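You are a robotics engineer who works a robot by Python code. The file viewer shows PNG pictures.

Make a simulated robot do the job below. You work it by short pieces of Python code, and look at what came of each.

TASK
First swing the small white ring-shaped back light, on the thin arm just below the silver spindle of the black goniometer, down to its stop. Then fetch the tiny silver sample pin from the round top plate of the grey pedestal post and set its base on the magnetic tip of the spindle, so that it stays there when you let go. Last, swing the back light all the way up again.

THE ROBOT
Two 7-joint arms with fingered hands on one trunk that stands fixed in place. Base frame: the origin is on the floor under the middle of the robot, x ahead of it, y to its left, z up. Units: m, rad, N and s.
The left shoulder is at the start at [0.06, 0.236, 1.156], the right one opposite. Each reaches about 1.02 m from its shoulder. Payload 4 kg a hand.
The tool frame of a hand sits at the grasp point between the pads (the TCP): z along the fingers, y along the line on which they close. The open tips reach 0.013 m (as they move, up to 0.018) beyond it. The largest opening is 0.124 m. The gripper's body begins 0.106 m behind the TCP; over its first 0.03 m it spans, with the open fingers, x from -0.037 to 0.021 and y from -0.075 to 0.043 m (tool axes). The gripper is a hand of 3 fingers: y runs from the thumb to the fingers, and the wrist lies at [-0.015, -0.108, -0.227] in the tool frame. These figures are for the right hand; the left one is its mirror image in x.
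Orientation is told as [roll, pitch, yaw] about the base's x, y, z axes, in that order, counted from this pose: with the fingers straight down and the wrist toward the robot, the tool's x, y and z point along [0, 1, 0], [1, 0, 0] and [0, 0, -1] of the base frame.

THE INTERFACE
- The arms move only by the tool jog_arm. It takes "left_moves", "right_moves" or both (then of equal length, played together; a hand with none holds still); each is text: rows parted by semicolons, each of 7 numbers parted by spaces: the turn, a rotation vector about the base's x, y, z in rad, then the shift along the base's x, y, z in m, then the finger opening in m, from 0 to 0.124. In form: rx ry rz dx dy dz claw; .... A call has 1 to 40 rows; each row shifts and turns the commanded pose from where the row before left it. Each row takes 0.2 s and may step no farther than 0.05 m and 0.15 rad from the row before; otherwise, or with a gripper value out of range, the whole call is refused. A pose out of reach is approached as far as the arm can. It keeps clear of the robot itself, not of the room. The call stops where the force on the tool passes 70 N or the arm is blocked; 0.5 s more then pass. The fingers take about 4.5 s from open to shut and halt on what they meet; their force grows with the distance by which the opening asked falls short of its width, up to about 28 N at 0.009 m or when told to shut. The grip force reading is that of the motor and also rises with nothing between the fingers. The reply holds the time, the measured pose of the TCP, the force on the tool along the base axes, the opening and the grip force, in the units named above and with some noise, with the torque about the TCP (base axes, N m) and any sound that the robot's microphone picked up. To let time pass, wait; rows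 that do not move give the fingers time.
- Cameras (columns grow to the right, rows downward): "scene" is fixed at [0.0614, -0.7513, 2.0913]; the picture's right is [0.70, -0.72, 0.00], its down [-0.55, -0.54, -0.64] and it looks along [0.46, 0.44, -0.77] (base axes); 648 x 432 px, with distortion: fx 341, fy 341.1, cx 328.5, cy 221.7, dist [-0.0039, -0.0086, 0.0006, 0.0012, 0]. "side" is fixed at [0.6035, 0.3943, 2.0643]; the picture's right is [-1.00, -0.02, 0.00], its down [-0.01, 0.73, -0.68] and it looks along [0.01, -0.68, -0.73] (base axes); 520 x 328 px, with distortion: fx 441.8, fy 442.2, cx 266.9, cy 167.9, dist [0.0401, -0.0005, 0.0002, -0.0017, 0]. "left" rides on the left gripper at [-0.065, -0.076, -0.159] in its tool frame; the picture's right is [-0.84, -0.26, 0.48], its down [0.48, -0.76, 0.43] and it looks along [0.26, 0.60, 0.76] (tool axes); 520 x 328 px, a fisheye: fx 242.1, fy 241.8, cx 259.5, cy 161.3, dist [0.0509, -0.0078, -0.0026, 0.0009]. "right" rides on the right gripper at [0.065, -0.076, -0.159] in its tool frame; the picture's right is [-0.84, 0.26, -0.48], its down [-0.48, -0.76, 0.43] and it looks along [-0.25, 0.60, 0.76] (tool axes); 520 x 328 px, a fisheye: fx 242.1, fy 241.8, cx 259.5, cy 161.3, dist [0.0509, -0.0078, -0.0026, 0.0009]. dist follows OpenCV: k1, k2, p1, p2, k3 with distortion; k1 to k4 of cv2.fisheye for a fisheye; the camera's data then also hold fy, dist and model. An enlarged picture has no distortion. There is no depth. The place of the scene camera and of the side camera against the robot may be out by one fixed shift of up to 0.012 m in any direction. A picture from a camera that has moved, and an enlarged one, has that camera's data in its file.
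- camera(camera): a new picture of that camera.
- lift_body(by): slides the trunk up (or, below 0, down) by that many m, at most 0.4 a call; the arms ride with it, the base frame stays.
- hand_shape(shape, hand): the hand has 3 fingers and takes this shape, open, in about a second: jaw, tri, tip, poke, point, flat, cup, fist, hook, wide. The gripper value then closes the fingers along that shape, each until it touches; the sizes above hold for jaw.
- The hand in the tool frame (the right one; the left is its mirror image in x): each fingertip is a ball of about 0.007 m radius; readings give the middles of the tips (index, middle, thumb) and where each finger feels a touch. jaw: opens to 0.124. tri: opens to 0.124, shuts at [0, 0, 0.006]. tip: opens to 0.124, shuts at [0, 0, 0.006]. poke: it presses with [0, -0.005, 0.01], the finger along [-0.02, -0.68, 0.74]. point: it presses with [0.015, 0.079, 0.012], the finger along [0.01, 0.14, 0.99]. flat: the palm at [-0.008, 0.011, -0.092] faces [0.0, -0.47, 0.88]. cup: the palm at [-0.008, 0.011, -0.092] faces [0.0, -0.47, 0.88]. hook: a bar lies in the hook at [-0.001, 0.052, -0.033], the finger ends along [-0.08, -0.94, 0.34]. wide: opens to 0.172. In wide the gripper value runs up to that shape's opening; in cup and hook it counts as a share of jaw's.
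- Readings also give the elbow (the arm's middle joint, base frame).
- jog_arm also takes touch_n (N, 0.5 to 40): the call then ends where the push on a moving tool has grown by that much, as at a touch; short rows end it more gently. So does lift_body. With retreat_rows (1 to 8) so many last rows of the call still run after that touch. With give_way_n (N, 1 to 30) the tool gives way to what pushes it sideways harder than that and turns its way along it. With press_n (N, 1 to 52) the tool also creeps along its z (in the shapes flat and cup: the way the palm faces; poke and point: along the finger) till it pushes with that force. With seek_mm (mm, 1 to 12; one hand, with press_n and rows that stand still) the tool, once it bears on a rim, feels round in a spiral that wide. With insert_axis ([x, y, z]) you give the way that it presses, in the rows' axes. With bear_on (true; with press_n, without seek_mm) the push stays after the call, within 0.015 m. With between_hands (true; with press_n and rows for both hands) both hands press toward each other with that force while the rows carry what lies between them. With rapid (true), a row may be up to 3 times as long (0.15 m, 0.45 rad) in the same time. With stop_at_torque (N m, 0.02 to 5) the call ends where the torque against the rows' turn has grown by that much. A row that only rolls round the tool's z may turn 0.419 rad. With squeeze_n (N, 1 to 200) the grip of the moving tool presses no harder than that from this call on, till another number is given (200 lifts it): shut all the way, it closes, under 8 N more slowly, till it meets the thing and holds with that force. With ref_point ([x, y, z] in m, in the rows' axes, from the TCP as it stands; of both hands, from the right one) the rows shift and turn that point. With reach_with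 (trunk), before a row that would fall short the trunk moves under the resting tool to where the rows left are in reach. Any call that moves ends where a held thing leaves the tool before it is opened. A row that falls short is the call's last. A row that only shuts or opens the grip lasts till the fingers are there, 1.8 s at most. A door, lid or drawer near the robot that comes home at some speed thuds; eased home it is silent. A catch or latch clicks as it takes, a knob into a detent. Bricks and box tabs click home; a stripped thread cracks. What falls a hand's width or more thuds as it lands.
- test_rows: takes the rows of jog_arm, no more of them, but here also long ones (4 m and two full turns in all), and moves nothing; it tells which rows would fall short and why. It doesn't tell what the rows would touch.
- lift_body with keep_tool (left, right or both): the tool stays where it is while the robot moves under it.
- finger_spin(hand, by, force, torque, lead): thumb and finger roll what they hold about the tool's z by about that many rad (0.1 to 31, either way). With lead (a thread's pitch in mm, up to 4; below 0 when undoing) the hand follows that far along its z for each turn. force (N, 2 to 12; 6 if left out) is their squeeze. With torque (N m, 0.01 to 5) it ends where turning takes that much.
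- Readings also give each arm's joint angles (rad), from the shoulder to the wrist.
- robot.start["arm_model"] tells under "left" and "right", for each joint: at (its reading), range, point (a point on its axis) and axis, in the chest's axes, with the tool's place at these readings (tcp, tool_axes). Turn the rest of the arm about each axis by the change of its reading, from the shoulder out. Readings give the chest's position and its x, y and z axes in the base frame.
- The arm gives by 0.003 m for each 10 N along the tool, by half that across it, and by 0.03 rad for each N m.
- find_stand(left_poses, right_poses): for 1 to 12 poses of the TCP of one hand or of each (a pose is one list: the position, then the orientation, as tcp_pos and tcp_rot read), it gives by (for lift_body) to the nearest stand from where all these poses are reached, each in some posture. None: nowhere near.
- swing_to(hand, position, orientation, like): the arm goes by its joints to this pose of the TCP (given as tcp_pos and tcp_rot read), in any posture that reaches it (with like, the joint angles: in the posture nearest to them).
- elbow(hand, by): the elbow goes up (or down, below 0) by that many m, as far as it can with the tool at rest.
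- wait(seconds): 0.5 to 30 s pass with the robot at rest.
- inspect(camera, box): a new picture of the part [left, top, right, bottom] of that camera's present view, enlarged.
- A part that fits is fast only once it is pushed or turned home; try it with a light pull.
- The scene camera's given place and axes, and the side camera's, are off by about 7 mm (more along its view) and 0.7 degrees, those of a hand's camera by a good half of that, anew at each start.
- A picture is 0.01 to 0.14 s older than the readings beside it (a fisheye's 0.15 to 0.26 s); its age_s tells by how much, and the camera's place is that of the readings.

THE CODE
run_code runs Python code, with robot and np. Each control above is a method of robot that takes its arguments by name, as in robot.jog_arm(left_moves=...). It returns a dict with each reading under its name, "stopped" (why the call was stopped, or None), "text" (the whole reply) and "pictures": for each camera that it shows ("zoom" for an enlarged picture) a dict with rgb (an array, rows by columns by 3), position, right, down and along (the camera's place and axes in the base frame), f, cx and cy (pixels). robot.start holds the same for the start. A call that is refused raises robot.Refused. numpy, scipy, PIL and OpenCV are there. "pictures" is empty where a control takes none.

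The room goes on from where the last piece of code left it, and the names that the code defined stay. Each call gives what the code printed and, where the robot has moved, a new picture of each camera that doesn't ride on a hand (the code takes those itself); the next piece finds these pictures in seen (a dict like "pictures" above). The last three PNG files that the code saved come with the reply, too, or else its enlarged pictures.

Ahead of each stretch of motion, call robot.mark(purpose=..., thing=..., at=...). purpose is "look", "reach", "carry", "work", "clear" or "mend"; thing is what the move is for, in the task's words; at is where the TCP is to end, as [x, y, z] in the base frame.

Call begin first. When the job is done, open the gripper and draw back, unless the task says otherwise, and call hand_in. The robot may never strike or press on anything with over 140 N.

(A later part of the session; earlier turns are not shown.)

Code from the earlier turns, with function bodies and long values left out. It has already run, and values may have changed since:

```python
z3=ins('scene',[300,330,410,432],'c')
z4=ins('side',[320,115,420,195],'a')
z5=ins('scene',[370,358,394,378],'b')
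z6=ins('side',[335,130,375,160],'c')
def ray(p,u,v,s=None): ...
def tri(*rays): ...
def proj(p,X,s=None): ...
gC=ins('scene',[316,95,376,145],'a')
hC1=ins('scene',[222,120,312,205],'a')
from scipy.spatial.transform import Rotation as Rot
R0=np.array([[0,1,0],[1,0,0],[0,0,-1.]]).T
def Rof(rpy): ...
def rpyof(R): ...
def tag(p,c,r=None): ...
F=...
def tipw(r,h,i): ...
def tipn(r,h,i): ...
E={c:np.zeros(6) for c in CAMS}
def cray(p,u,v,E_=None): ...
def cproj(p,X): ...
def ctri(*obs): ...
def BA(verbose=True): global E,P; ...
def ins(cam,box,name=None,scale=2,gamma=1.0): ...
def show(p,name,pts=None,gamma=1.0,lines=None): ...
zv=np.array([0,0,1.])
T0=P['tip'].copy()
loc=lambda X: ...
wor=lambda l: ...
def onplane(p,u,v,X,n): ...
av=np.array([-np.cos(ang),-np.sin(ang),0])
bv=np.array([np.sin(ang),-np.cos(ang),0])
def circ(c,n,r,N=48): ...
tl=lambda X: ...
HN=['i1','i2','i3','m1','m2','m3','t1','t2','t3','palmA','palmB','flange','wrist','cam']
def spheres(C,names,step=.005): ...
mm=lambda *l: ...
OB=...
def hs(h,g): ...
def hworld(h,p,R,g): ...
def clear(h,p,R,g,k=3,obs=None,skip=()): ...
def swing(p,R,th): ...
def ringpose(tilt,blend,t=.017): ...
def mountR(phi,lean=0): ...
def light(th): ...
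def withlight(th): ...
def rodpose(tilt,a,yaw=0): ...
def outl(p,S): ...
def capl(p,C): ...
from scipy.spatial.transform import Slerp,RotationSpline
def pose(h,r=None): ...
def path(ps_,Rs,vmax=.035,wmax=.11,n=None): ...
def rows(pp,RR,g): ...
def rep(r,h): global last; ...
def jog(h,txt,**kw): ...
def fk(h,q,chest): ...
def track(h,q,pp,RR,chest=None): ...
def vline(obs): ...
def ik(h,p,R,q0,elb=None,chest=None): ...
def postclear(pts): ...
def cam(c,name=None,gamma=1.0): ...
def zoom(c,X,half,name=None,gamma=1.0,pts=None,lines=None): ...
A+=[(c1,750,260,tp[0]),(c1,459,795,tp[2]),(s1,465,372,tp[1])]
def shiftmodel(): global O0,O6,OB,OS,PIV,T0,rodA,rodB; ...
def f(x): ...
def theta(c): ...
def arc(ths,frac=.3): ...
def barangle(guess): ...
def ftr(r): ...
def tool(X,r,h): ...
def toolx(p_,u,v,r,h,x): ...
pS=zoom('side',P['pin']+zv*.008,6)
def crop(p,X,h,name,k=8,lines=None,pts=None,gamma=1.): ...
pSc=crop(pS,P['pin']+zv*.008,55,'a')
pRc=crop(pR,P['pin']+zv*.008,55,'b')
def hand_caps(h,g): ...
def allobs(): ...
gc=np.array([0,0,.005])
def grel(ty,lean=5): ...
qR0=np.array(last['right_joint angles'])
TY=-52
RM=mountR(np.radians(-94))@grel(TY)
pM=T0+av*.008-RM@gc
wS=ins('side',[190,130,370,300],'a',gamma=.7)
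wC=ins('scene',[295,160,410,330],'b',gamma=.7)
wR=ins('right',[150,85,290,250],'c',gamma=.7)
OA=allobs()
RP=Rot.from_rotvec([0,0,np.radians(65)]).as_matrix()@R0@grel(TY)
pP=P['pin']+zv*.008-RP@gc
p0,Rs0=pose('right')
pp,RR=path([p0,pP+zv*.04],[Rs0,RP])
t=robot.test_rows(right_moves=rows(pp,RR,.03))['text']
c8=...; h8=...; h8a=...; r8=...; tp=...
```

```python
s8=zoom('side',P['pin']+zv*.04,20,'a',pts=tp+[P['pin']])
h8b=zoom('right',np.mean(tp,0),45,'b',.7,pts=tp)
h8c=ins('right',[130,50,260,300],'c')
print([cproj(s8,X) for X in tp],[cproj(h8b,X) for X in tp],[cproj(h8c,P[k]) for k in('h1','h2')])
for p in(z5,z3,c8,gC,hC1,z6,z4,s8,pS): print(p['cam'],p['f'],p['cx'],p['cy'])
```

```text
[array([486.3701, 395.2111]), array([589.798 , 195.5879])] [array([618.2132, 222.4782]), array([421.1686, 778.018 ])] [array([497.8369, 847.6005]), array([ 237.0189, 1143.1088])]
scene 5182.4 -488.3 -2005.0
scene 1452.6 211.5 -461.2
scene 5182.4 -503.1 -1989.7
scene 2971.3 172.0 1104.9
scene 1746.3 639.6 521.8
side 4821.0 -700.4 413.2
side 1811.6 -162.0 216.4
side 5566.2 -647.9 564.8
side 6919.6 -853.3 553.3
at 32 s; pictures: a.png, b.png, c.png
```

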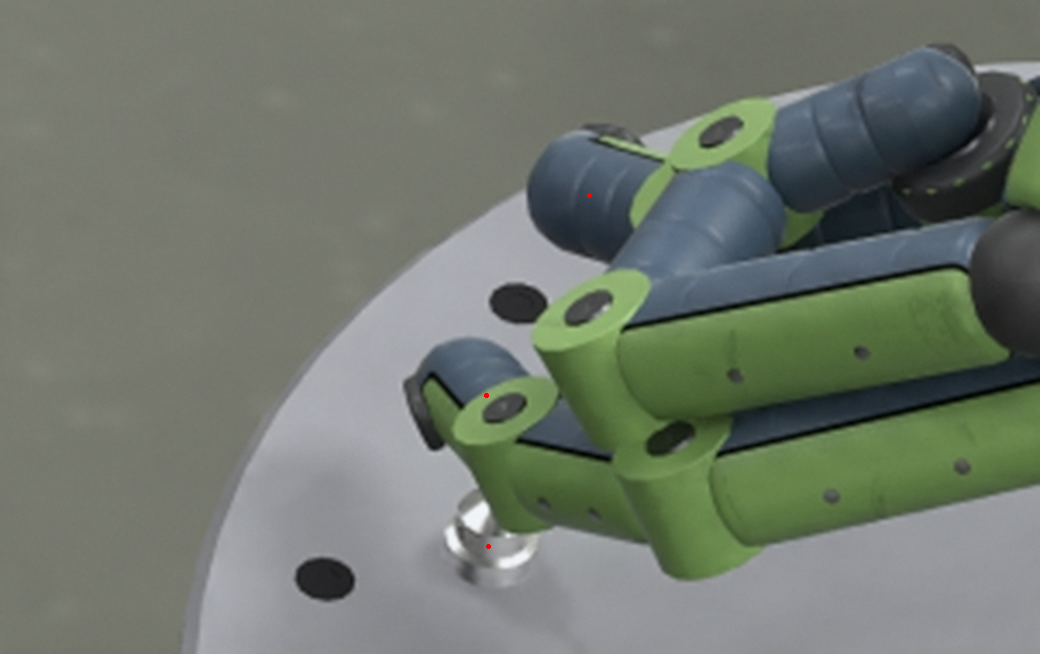

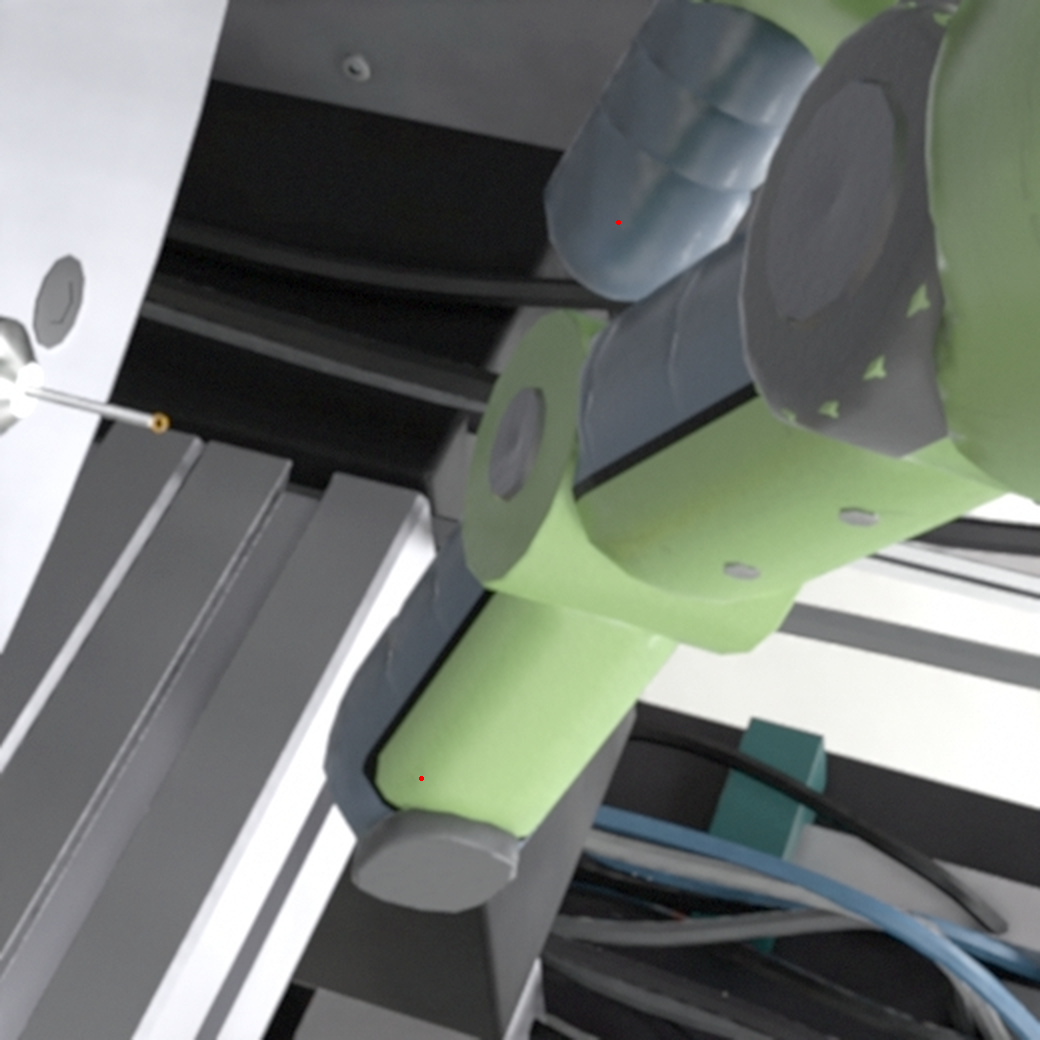

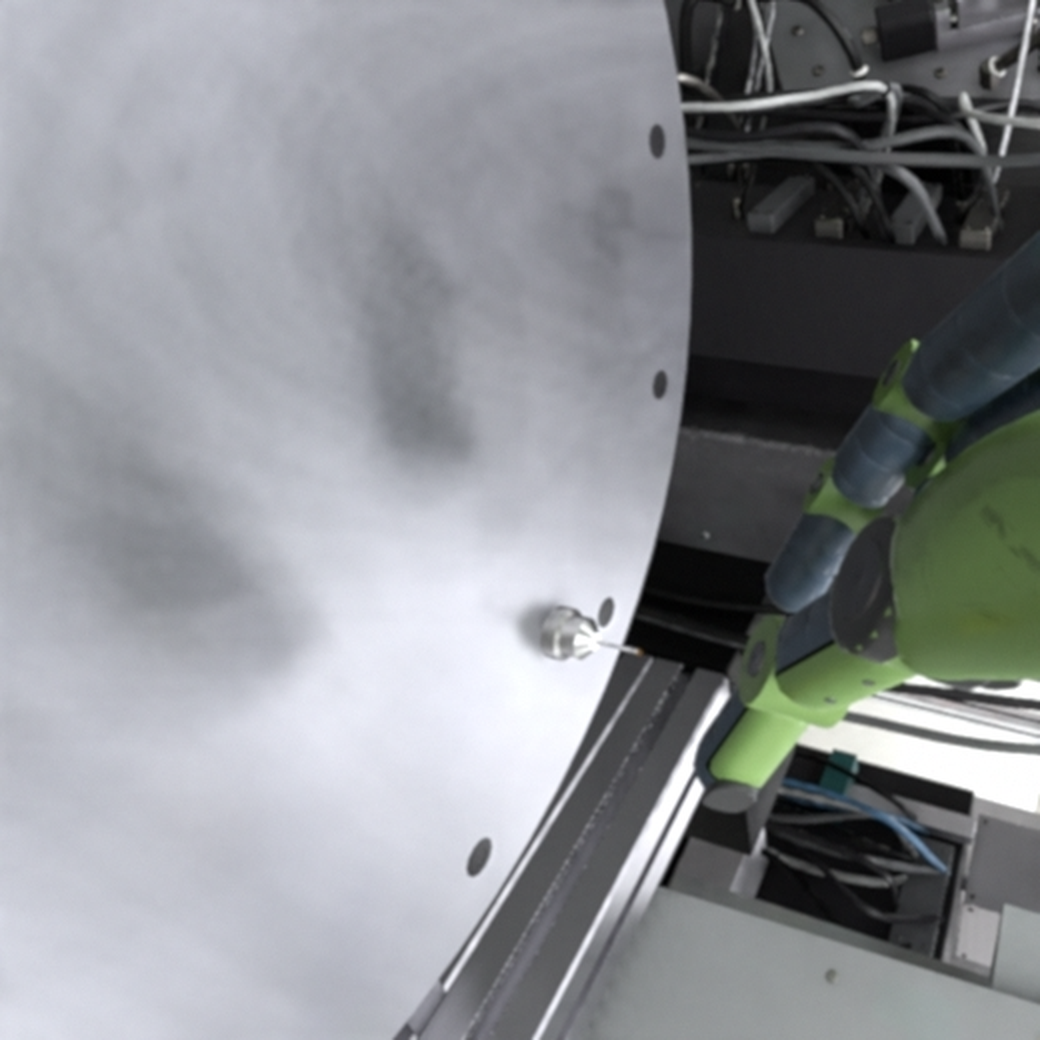

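```python
Fg,Ag,Eg,Pg=F,A,{k:v.copy() for k,v in E.items()},dict(P)
F={'h0':[(z5,369,126),(c8,709,284),(s8,325,579),(h8a,481,381)],
'h1':[(z3,486,225),(s8,518,303),(h8c,479,857)],
'hm1':[(z3,385,76),(z4,108,181),(h8c,660,384)],
'hm2':[(z3,302.5,56.5),(z4,154,232),(h8c,657,141)],
'h2':[(z3,475,322),(z4,193,57.5),(h8,254,641)],
'ploop':[(z5,333.5,194),(pSc,511,118),(h8a,632,565)],
'conetop':[(z5,327,211),(pSc,460,417),(h8a,432,515)],
'mDIP':[(c8,455,165),(s8,721,130)]}
t8=[tipw(r8,'right',i) for i in range(3)]
A=[(c8,556,75,t8[0]),(c8,752,478,t8[2]),(c8,262,315,t8[1]),(s8,471,390,t8[0]),(s8,586,194,t8[2]),(s8,929,100,t8[1]),(h8b,630,213,t8[0]),(h8b,432,765,t8[2])]+[a for a in Ag if a[0]['cam']=='right']
Fl,Al=F,A
BA();El={k:v.copy() for k,v in E.items()};Pl=dict(P)
print('--- global')
F={**Fg,**Fl};F['ploop']=Fl['ploop']+[(pRc,596,448)];F['h1']=Fl['h1']+[Fg['h1'][2]];F['h2']=Fl['h2']+[Fg['h2'][2]];A=Ag+Al[:8]
BA(False);print(E)
for k in list(Fl)+['tip']: print(k,P[k],ctri(*F[k])[1])
print([round(float(np.linalg.norm(np.cross(X-cray(p,u,v)[0],cray(p,u,v)[1])))*1000,1) for p,u,v,X in A])
```

```text
scene [ 0.0031  0.0073 -0.001  -0.0074 -0.0103 -0.0022]
side [ 0.005   0.0031 -0.0008 -0.0034  0.0001 -0.004 ]
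left [ 0.  0. -0.  0. -0. -0.]
right [ 0.0001 -0.0002 -0.0024 -0.0011  0.0048  0.005 ]
h0 [ 0.4004 -0.6507  1.0318] [0.0007 0.0005 0.0007] [0.0, 0.1, 0.1, 0.1]
h1 [ 0.3702 -0.7036  1.0321] [0.0008 0.0008 0.0009] [0.1, 0.1, 0.1]
hm1 [ 0.4003 -0.5896  1.0318] [0.0014 0.0008 0.0011] [0.3, 0.5, 0.1]
hm2 [ 0.3696 -0.537   1.0318] [0.0014 0.001  0.0011] [0.6, 0.3, 0.1]
h2 [ 0.3177 -0.7341  1.0319] [0.0013 0.0014 0.0016] [0.4, 0.6, 0.2]
ploop [ 0.3787 -0.6556  1.0534] [0.0007 0.0005 0.0006] [0.3, 0.1, 0.1]
conetop [ 0.3787 -0.6556  1.0424] [0.0007 0.0005 0.0006] [0.2, 0.0, 0.1]
mDIP [ 0.3624 -0.6374  1.124 ] [0.0006 0.0007 0.001 ] [0.1, 0.1]
[0.6, 2.5, 1.7, 0.7, 0.8, 0.5, 0.3, 0.3, 0.7, 0.2, 2.3]
--- global
{'scene': array([ 0.0031,  0.009 , -0.0053, -0.0074, -0.0093,  0.0029]), 'side': array([ 0.0072,  0.0008, -0.003 , -0.0041, -0.0067, -0.0054]), 'left': array([-0.0043,  0.0053, -0.0067,  0.0014,  0.0017, -0.0009]), 'right': array([-0.0007, -0.0052,  0.0025,  0.0004,  0.0045,  0.0044])}
h0 [ 0.4006 -0.6507  1.0319] [0.0, 0.0001, 0.0001, 0.0001]
h1 [ 0.3703 -0.7038  1.0316] [0.0001, 0.0001, 0.0002, 0.0003]
hm1 [ 0.4005 -0.5894  1.0319] [0.0001, 0.0005, 0.0005]
hm2 [ 0.3698 -0.5366  1.0319] [0.0002, 0.0005, 0.0005]
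h2 [ 0.3176 -0.7344  1.031 ] [0.0001, 0.0003, 0.0002, 0.0002]
ploop [ 0.3789 -0.6556  1.0533] [0.0002, 0.0001, 0.0001, 0.0001]
conetop [ 0.3788 -0.6556  1.0423] [0.0001, 0.0, 0.0001]
mDIP [ 0.3627 -0.6371  1.1241] [0.0, 0.0]
tip [ 0.8497 -0.0814  1.3996] [0.0003, 0.0002, 0.0005, 0.0005, 0.0009]
[0.5, 0.5, 0.5, 0.5, 0.4, 1.4, 0.3, 1.4, 1.1, 0.5, 0.2, 0.4, 0.6, 2.8, 2.8, 1.2, 0.8, 1.0, 1.0, 2.7, 2.1, 0.8, 0.8, 0.2, 0.5, 0.1]
at 32 s; pictures: none, as the robot has not moved
```

```python
Eg2={k:v.copy() for k,v in E.items()};Fg2,Ag2=F,A;P={**Pg,**P}
E=El
PB=np.array([.3787,-.6556,1.0318])
prof=[(6,0),(6,3.3),(5.4,3.9),(4.9,3.9),(4.9,7.8),(2,10.6)]
def pinlines(B,n): return [circ(B+n*h/1000,n,r/1000,32) for r,h in(prof[0],prof[1],prof[4],prof[5])]+[[B,B+n*.0216]]
show(h8a,'a',lines=pinlines(PB,zv))
pf=np.concatenate([np.linspace(a,b,20) for a,b in zip(prof[:-1],prof[1:])])
def contact(tipc,base,r):
    S=tipc+np.outer(np.linspace(0,1,40),base-tipc);rho=np.hypot(S[:,0],S[:,1])
    D=np.hypot(rho[:,None]-pf[None,:,0],S[:,2,None]-pf[None,:,1]);i,j=np.unravel_index(D.argmin(),D.shape)
    c=np.r_[S[i,:2]/rho[i]*pf[j,0],pf[j,1]];nd=np.hypot(rho,S[:,2]-np.clip(S[:,2],10,22.3)).min()-r
    return D[i,j]-r,c,(c-S[i])/D[i,j],nd
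def grasp(R,off,hmin=.5):
    f=R[:,2]*[1,1,0];yv=R[:,1]*[1,1,0];yv/=np.linalg.norm(yv);f-=yv*(f@yv);f/=np.linalg.norm(f)
    p=-R@[0,0,6]+f*off;p[2]-=min((p+R@[0,12,4.7])[2]-7,(p+R@[0,-13.5,7.8])[2]-7.7)-hmin
    for yi in np.arange(20,5,-.1):
        ci=contact(p+R@[0,yi,4.7],p+R@[2,yi+16,-13.3],6.7)
        if ci[0]<0:break
    for yt in np.arange(-22,-5,.1):
        ctt=contact(p+R@[0,yt,7.8],p+R@[1.7,yt+11,-19.4],7.5)
        if ctt[0]<0:break
    d=ctt[1]-ci[1];d/=np.linalg.norm(d)
    return p,(round(np.degrees(np.arccos(d@ci[2]))),round(np.degrees(np.arccos(-d@ctt[2]))),round(yi,1),round(yt,1),ci[1][2].round(1),ctt[1][2].round(1),'needle',ctt[3].round(1),'h',(p+R@[0,yi,4.7])[2].round(1),(p+R@[0,yt,7.8])[2].round(1))
np.set_printoptions(legacy='1.25',precision=4,suppress=True)
for ty,ln in((-52,5),(-52,8),(-58,5),(-58,8)):
    R=Rot.from_rotvec([0,0,np.radians(65)]).as_matrix()@R0@grel(ty,ln)
    for off in(0,1.5,3,4.5): print(ty,ln,off,grasp(R,off)[1])
```

```text
-52 5 0 (12, 26, 11.4, -13.5, 7.8, 7.8, 'needle', 3.8, 'h', 8.8, 8.2)
-52 5 1.5 (9, 28, 11.4, -13.8, 7.8, 7.8, 'needle', 3.4, 'h', 8.8, 8.2)
-52 5 3 (8, 34, 11.3, -14.0, 7.8, 7.8, 'needle', 2.9, 'h', 8.8, 8.2)
-52 5 4.5 (12, 38, 10.9, -14.1, 7.8, 7.8, 'needle', 2.3, 'h', 8.8, 8.2)
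-52 8 0 (9, 25, 11.5, -13.6, 7.8, 7.8, 'needle', 3.8, 'h', 7.9, 8.2)
-52 8 1.5 (5, 30, 11.5, -13.9, 7.8, 7.8, 'needle', 3.4, 'h', 7.9, 8.2)
-52 8 3 (2, 34, 11.4, -14.1, 7.8, 7.8, 'needle', 2.8, 'h', 8.0, 8.3)
-52 8 4.5 (8, 38, 11.0, -14.3, 7.8, 7.8, 'needle', 2.3, 'h', 8.0, 8.3)
-58 5 0 (12, 23, 11.4, -13.6, 7.8, 7.8, 'needle', 4.1, 'h', 8.7, 8.2)
-58 5 1.5 (9, 27, 11.5, -14.0, 7.8, 7.8, 'needle', 3.8, 'h', 8.7, 8.2)
-58 5 3 (8, 29, 11.3, -14.2, 7.8, 7.8, 'needle', 3.3, 'h', 8.7, 8.2)
-58 5 4.5 (9, 35, 11.0, -14.5, 7.8, 7.8, 'needle', 3.0, 'h', 8.7, 8.2)
-58 8 0 (11, 25, 11.5, -13.7, 7.8, 7.8, 'needle', 4.1, 'h', 8.0, 8.2)
-58 8 1.5 (5, 26, 11.5, -14.1, 7.8, 7.8, 'needle', 3.8, 'h', 8.0, 8.2)
-58 8 3 (2, 31, 11.4, -14.4, 7.8, 7.8, 'needle', 3.4, 'h', 8.0, 8.3)
-58 8 4.5 (5, 35, 11.0, -14.6, 7.8, 7.8, 'needle', 2.9, 'h', 8.0, 8.3)
at 32 s; pictures: a.png
```

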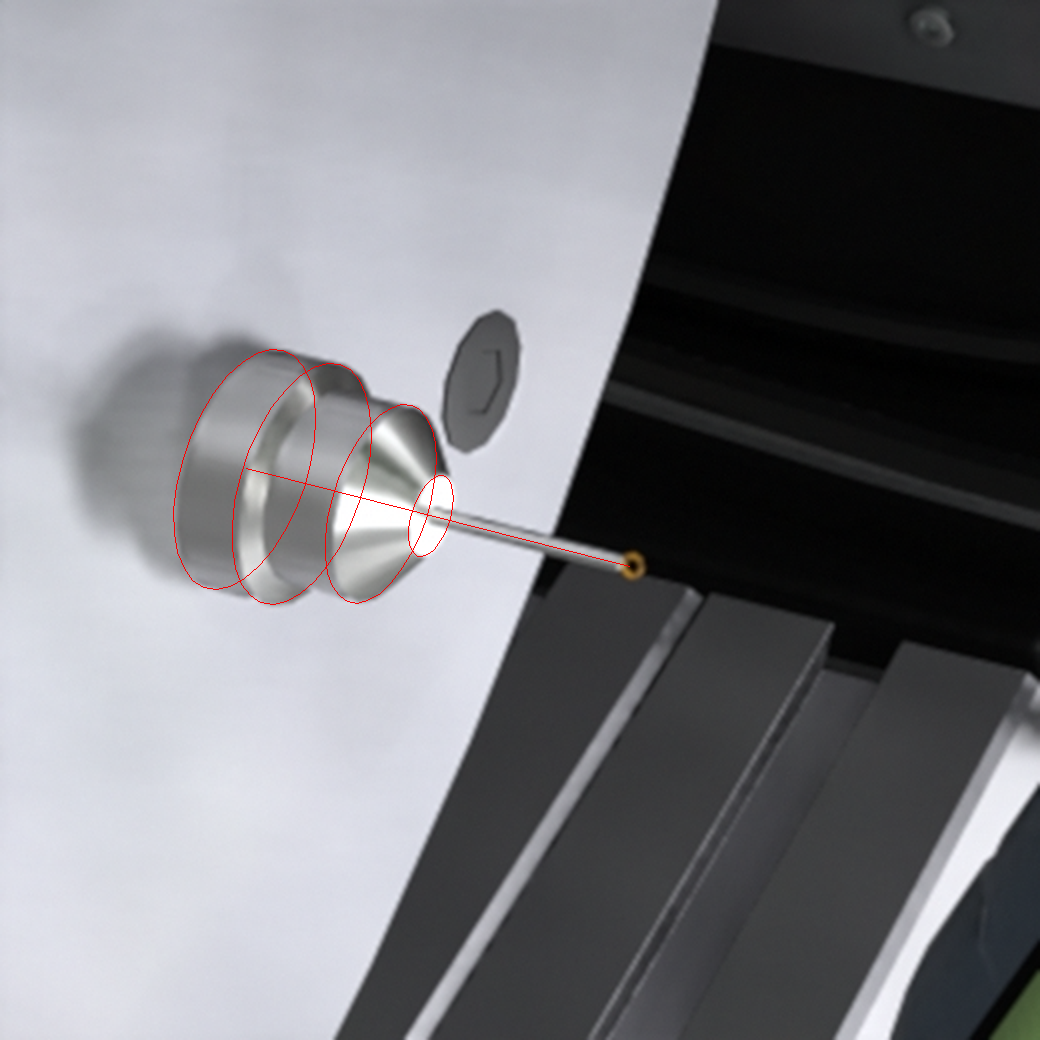

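```python
TY,LN=-54,6.5
RP=Rot.from_rotvec([0,0,np.radians(65)]).as_matrix()@R0@grel(TY,LN)
pg,info=grasp(RP,.5);print(info)
yv=RP[:,1]*[1,1,0];yv/=np.linalg.norm(yv)
pP=PB+pg/1000-yv*.001
S,N=hworld('right',pP,RP,.026);hh=S[:,2]-S[:,3]-PB[2];print({n:round(1000*min(h for h,m in zip(hh,N) if m==n)) for n in HN})
robot.mark(purpose='reach',thing='sample pin',at=pP.tolist())
p0,Rs0=pose('right');pp,RR=path([p0,pP+zv*.025,pP+zv*.003],[Rs0,RP,RP],n=10)
r=jog('right',rows(pp,RR,.023),touch_n=4);r9=dict(r)
tp=[tipw(r,'right',i) for i in(0,2)];print([(X-PB)*1000 for X in tp],(pose('right')[0]-pP)*1000)
h9=zoom('right',PB+zv*.01,38,'a',.8,pts=tp,lines=pinlines(PB,zv))
c9=zoom('scene',PB+zv*.01,18,'b',pts=tp)
s9=zoom('side',PB+zv*.01,16,'c',pts=tp)
```

```text
(10, 27, 11.5, -13.7, 7.8, 7.8, 'needle', 3.8, 'h', 8.3, 8.2)
{'i1': 17, 'i2': 4, 'i3': 0, 'm1': 28, 'm2': 29, 'm3': 34, 't1': 28, 't2': 11, 't3': 1, 'palmA': 45, 'palmB': 62, 'flange': 74, 'wrist': 112, 'cam': 39}
t 34.6 stopped None
right {'tcp_pos': [0.3742, -0.6531, 1.0488], 'tcp_rot': [-0.955, 0.068, 1.042], 'contact_force': [-0.1, 0.0, 0.3], 'moment': [0.01, 0.01, 0.0], 'finger_gap': 0.0205, 'grip_force': 0.0, 'shape': 'tip', 'fingertips': [[0.0004, 0.0191, 0.0049], [-0.0087, -0.0069, -0.0568], [0.0022, -0.0164, 0.0087]], 'joint angles': [-0.74, -1.223, -1.258, 2.171, -0.902, 0.616, -1.88], 'elbow': [-0.1872, -0.5436, 1.1995]} loc [ 740.8   68.3 -351.4]
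{"right joints allow a turn about the tool's z of": [1.92, -3.142], 'trunk travel left (down, up)': [-0.52, 0.07], 'chest position': [0.001, -0.0028, 1.1561]}
[array([ 8.2595, 16.8665, 12.5527]), array([ -7.9537, -14.9693,  11.309 ])] [-0.3438  0.9619  5.143 ]
at 35 s; pictures: scene, side, a.png, b.png, c.png
```

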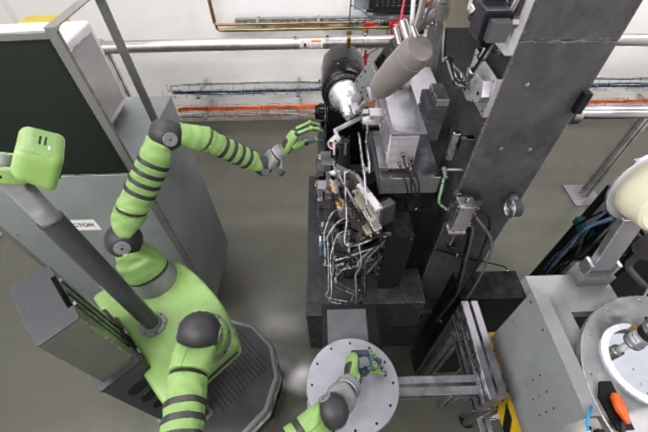

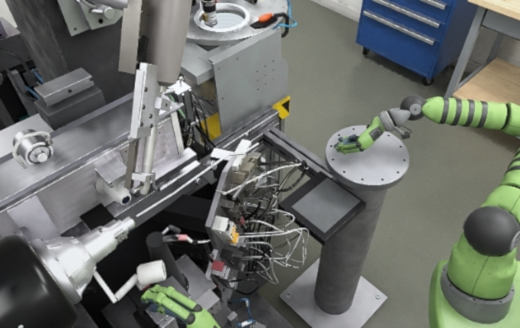

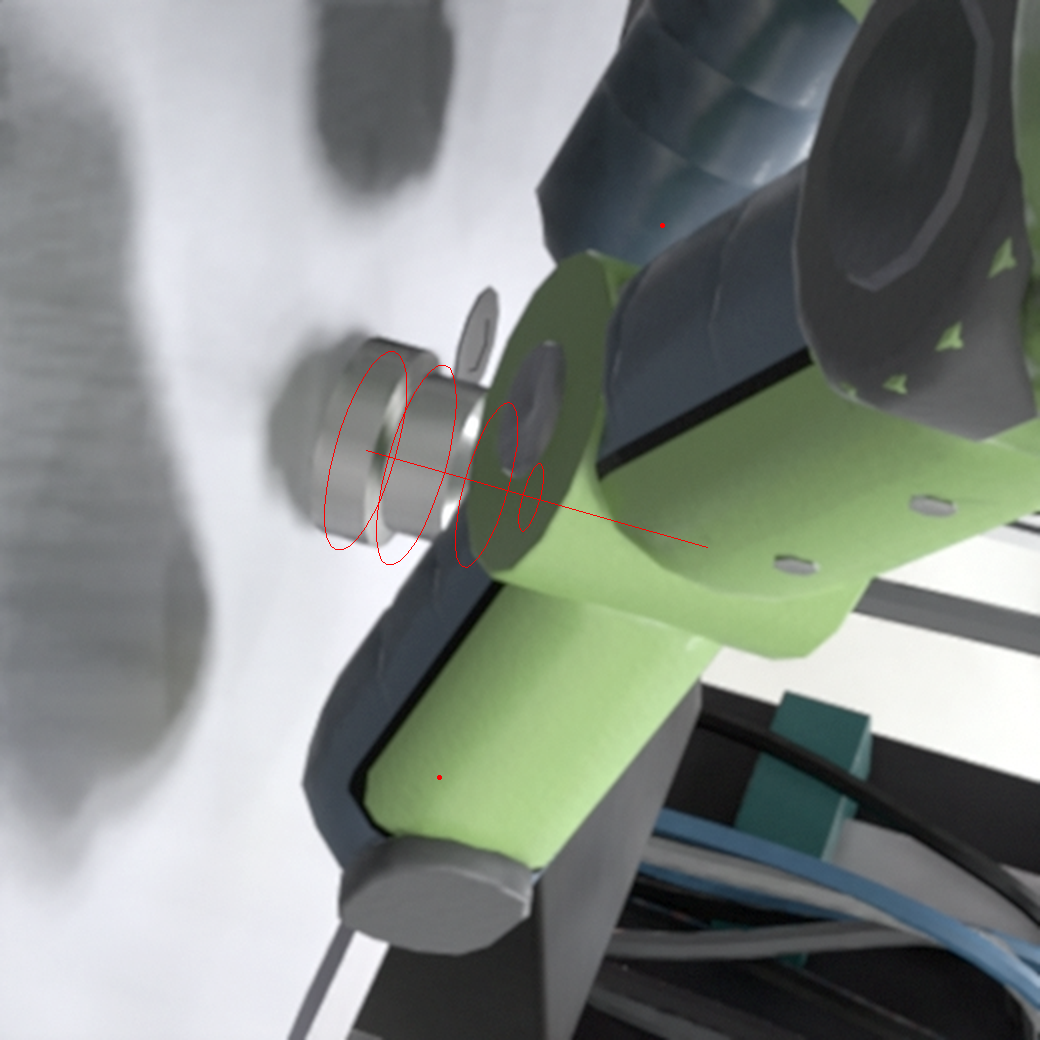

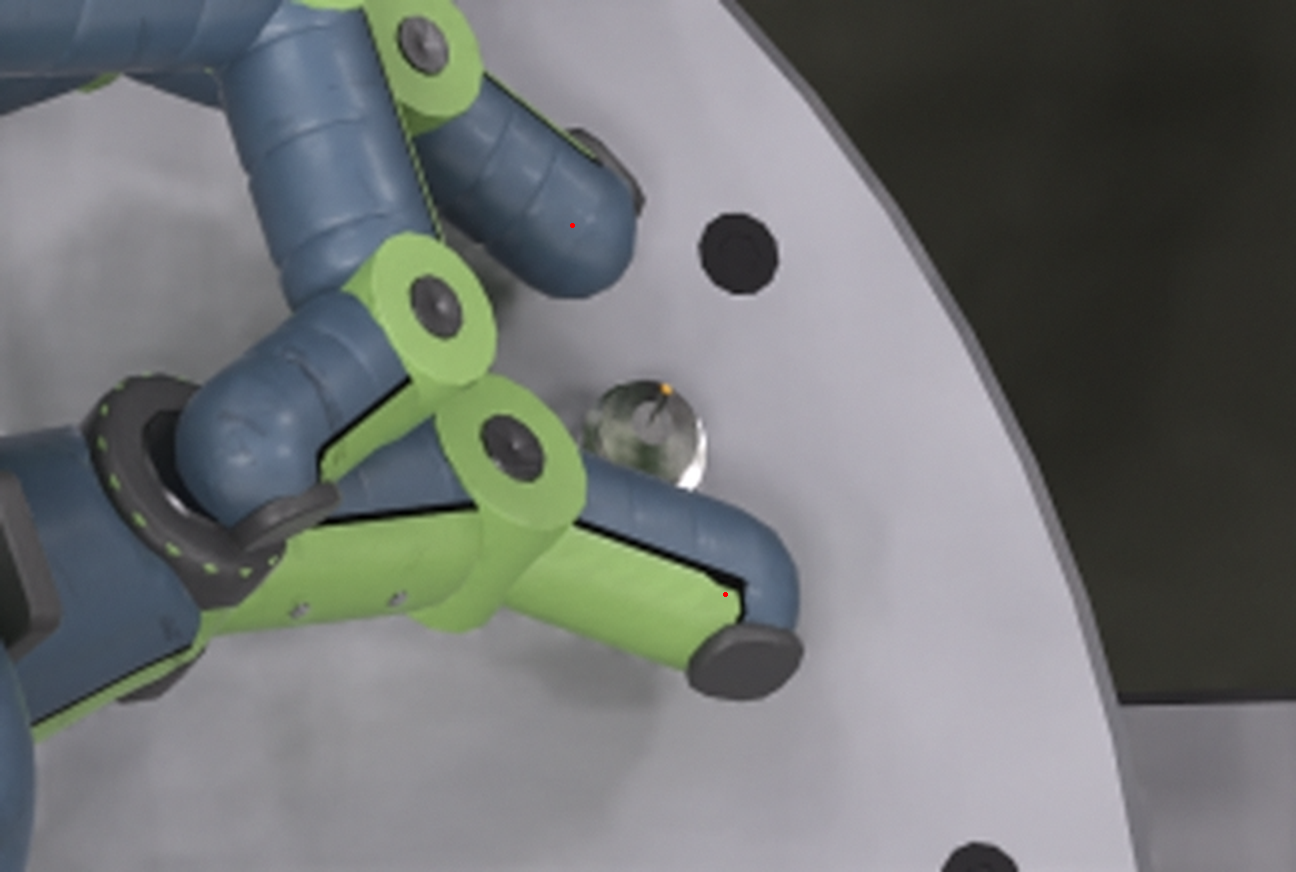

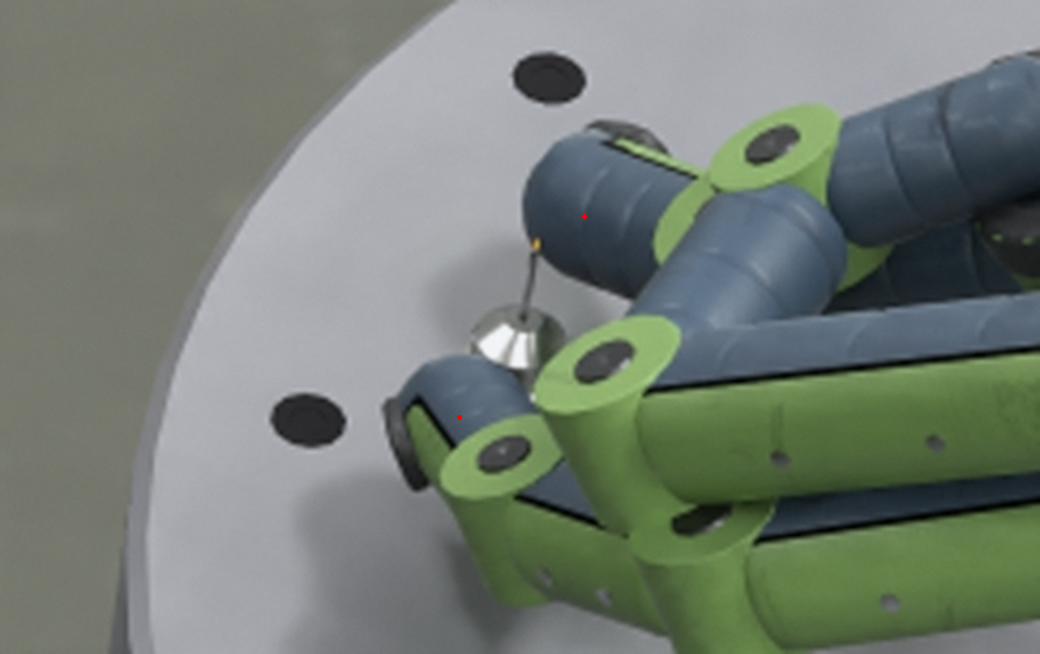

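```python
def steps(ds,g): return '; '.join('0 0 0 %.5f %.5f %.5f %.4f'%(*d,g) for d in ds)
ds=[-zv*.0015-yv*.0003]*2+[-zv*.0006]*8
r=jog('right',steps(ds,.023),touch_n=1.5)
tp=[tipw(r,'right',i) for i in(0,2)];print([(X-PB)*1000 for X in tp],(pose('right')[0]-pP)*1000)
h10=zoom('right',PB+zv*.01,38,'a',.8,pts=tp,lines=pinlines(PB,zv))
c10=zoom('scene',PB+zv*.01,18,'b',pts=tp)
```

```text
t 37.2 stopped stopped in row 10 (right hand): the force on the tool changed by as much as was asked; the commanded pose now lies on the row's line, as far along as the tool got
right {'tcp_pos': [0.3736, -0.6548, 1.0425], 'tcp_rot': [-0.955, 0.068, 1.042], 'contact_force': [0.6, 0.0, -0.4], 'moment': [0.01, 0.04, 0.04], 'finger_gap': 0.0191, 'grip_force': 0.1, 'shape': 'tip', 'fingertips': [[0.0005, 0.019, 0.0058], [-0.009, -0.0081, -0.0568], [0.0006, -0.0169, 0.0078]], 'joint angles': [-0.74, -1.232, -1.269, 2.171, -0.908, 0.613, -1.888], 'elbow': [-0.1899, -0.5472, 1.1949]} loc [ 742.4   69.1 -357.7]
{"right joints allow a turn about the tool's z of": [1.92, -3.142], 'trunk travel left (down, up)': [-0.52, 0.07], 'chest position': [0.001, -0.0028, 1.1561], 'stopped in row 10 (right hand)': "the force on the tool changed by as much as was asked; the commanded pose now lies on the row's line, as far along as the tool got"}
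[array([ 8.173 , 14.7036,  5.6594]), array([ -8.5791, -17.0884,   6.8647])] [-0.9438 -0.7381 -1.157 ]
at 37 s; pictures: scene, side, a.png, b.png
```

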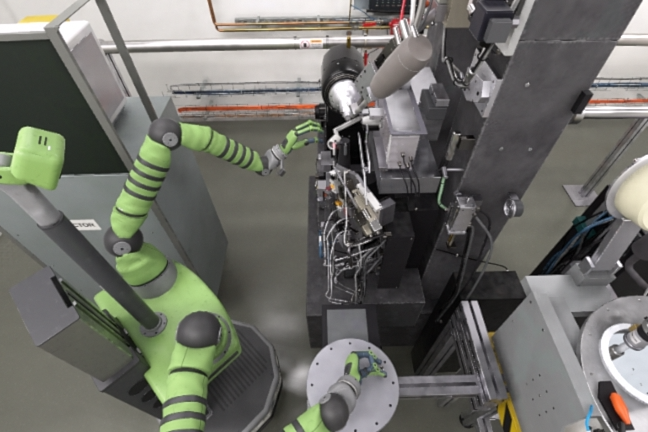

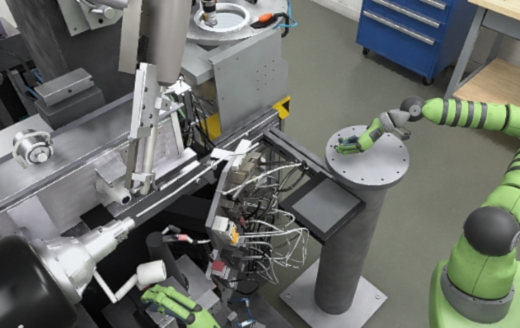

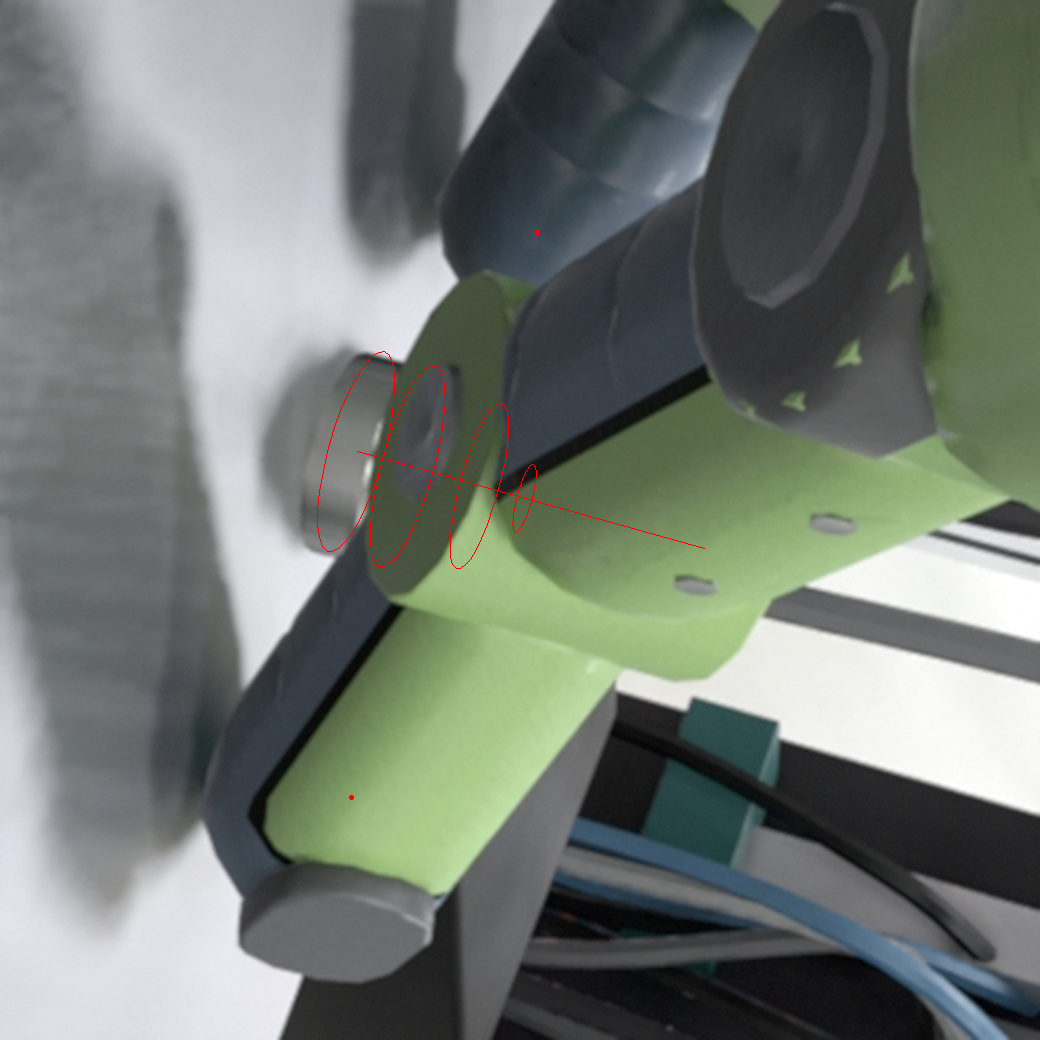

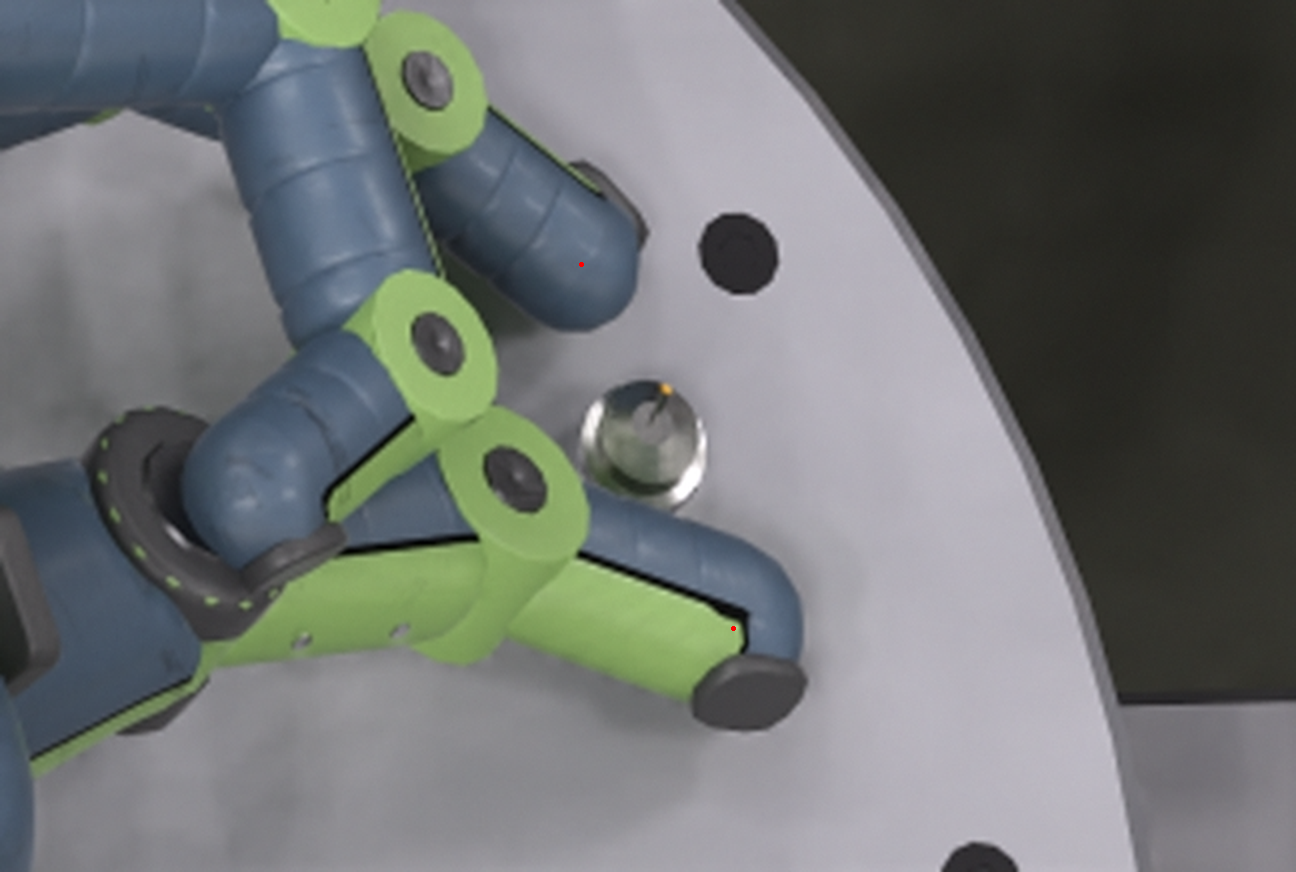

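```python
r=jog('right',steps([[0,0,0]]*2,0),squeeze_n=6);r11=dict(r)
tp=[tipw(r,'right',i) for i in(0,2)];print([(X-PB)*1000 for X in tp])
h11=zoom('right',PB+zv*.01,38,'a',.8,pts=tp,lines=pinlines(PB,zv))
c11=zoom('scene',PB+zv*.01,18,'b',pts=tp)
s11=zoom('side',PB+zv*.01,16,'c',pts=tp)
```

```text
t 38.6 stopped None
right {'tcp_pos': [0.3735, -0.6545, 1.0429], 'tcp_rot': [-0.955, 0.068, 1.042], 'contact_force': [0.6, -0.3, 1.5], 'mean force': [0.28, -0.1, 1.21], 'moment': [0.05, -0.01, -0.04], 'finger_gap': 0.004, 'grip_force': 3.2, 'shape': 'tip', 'fingertips': [[0.0001, 0.0128, 0.005], [-0.0084, -0.007, -0.0604], [0.0006, -0.0059, 0.0073]], 'touch': [[0.0007, 0.0092, 0.0082], None, [0.0038, -0.0014, 0.0088]], 'joint angles': [-0.74, -1.232, -1.269, 2.171, -0.908, 0.613, -1.888], 'elbow': [-0.1899, -0.5472, 1.1949]} loc [ 742.3   68.8 -357.3]
{"right joints allow a turn about the tool's z of": [1.92, -3.142], 'trunk travel left (down, up)': [-0.52, 0.07], 'chest position': [0.0009, -0.0027, 1.1561]}
[array([4.615 , 9.922 , 7.2675]), array([-3.485 , -7.09  ,  6.8054])]
at 39 s; pictures: scene, side, a.png, b.png, c.png
```

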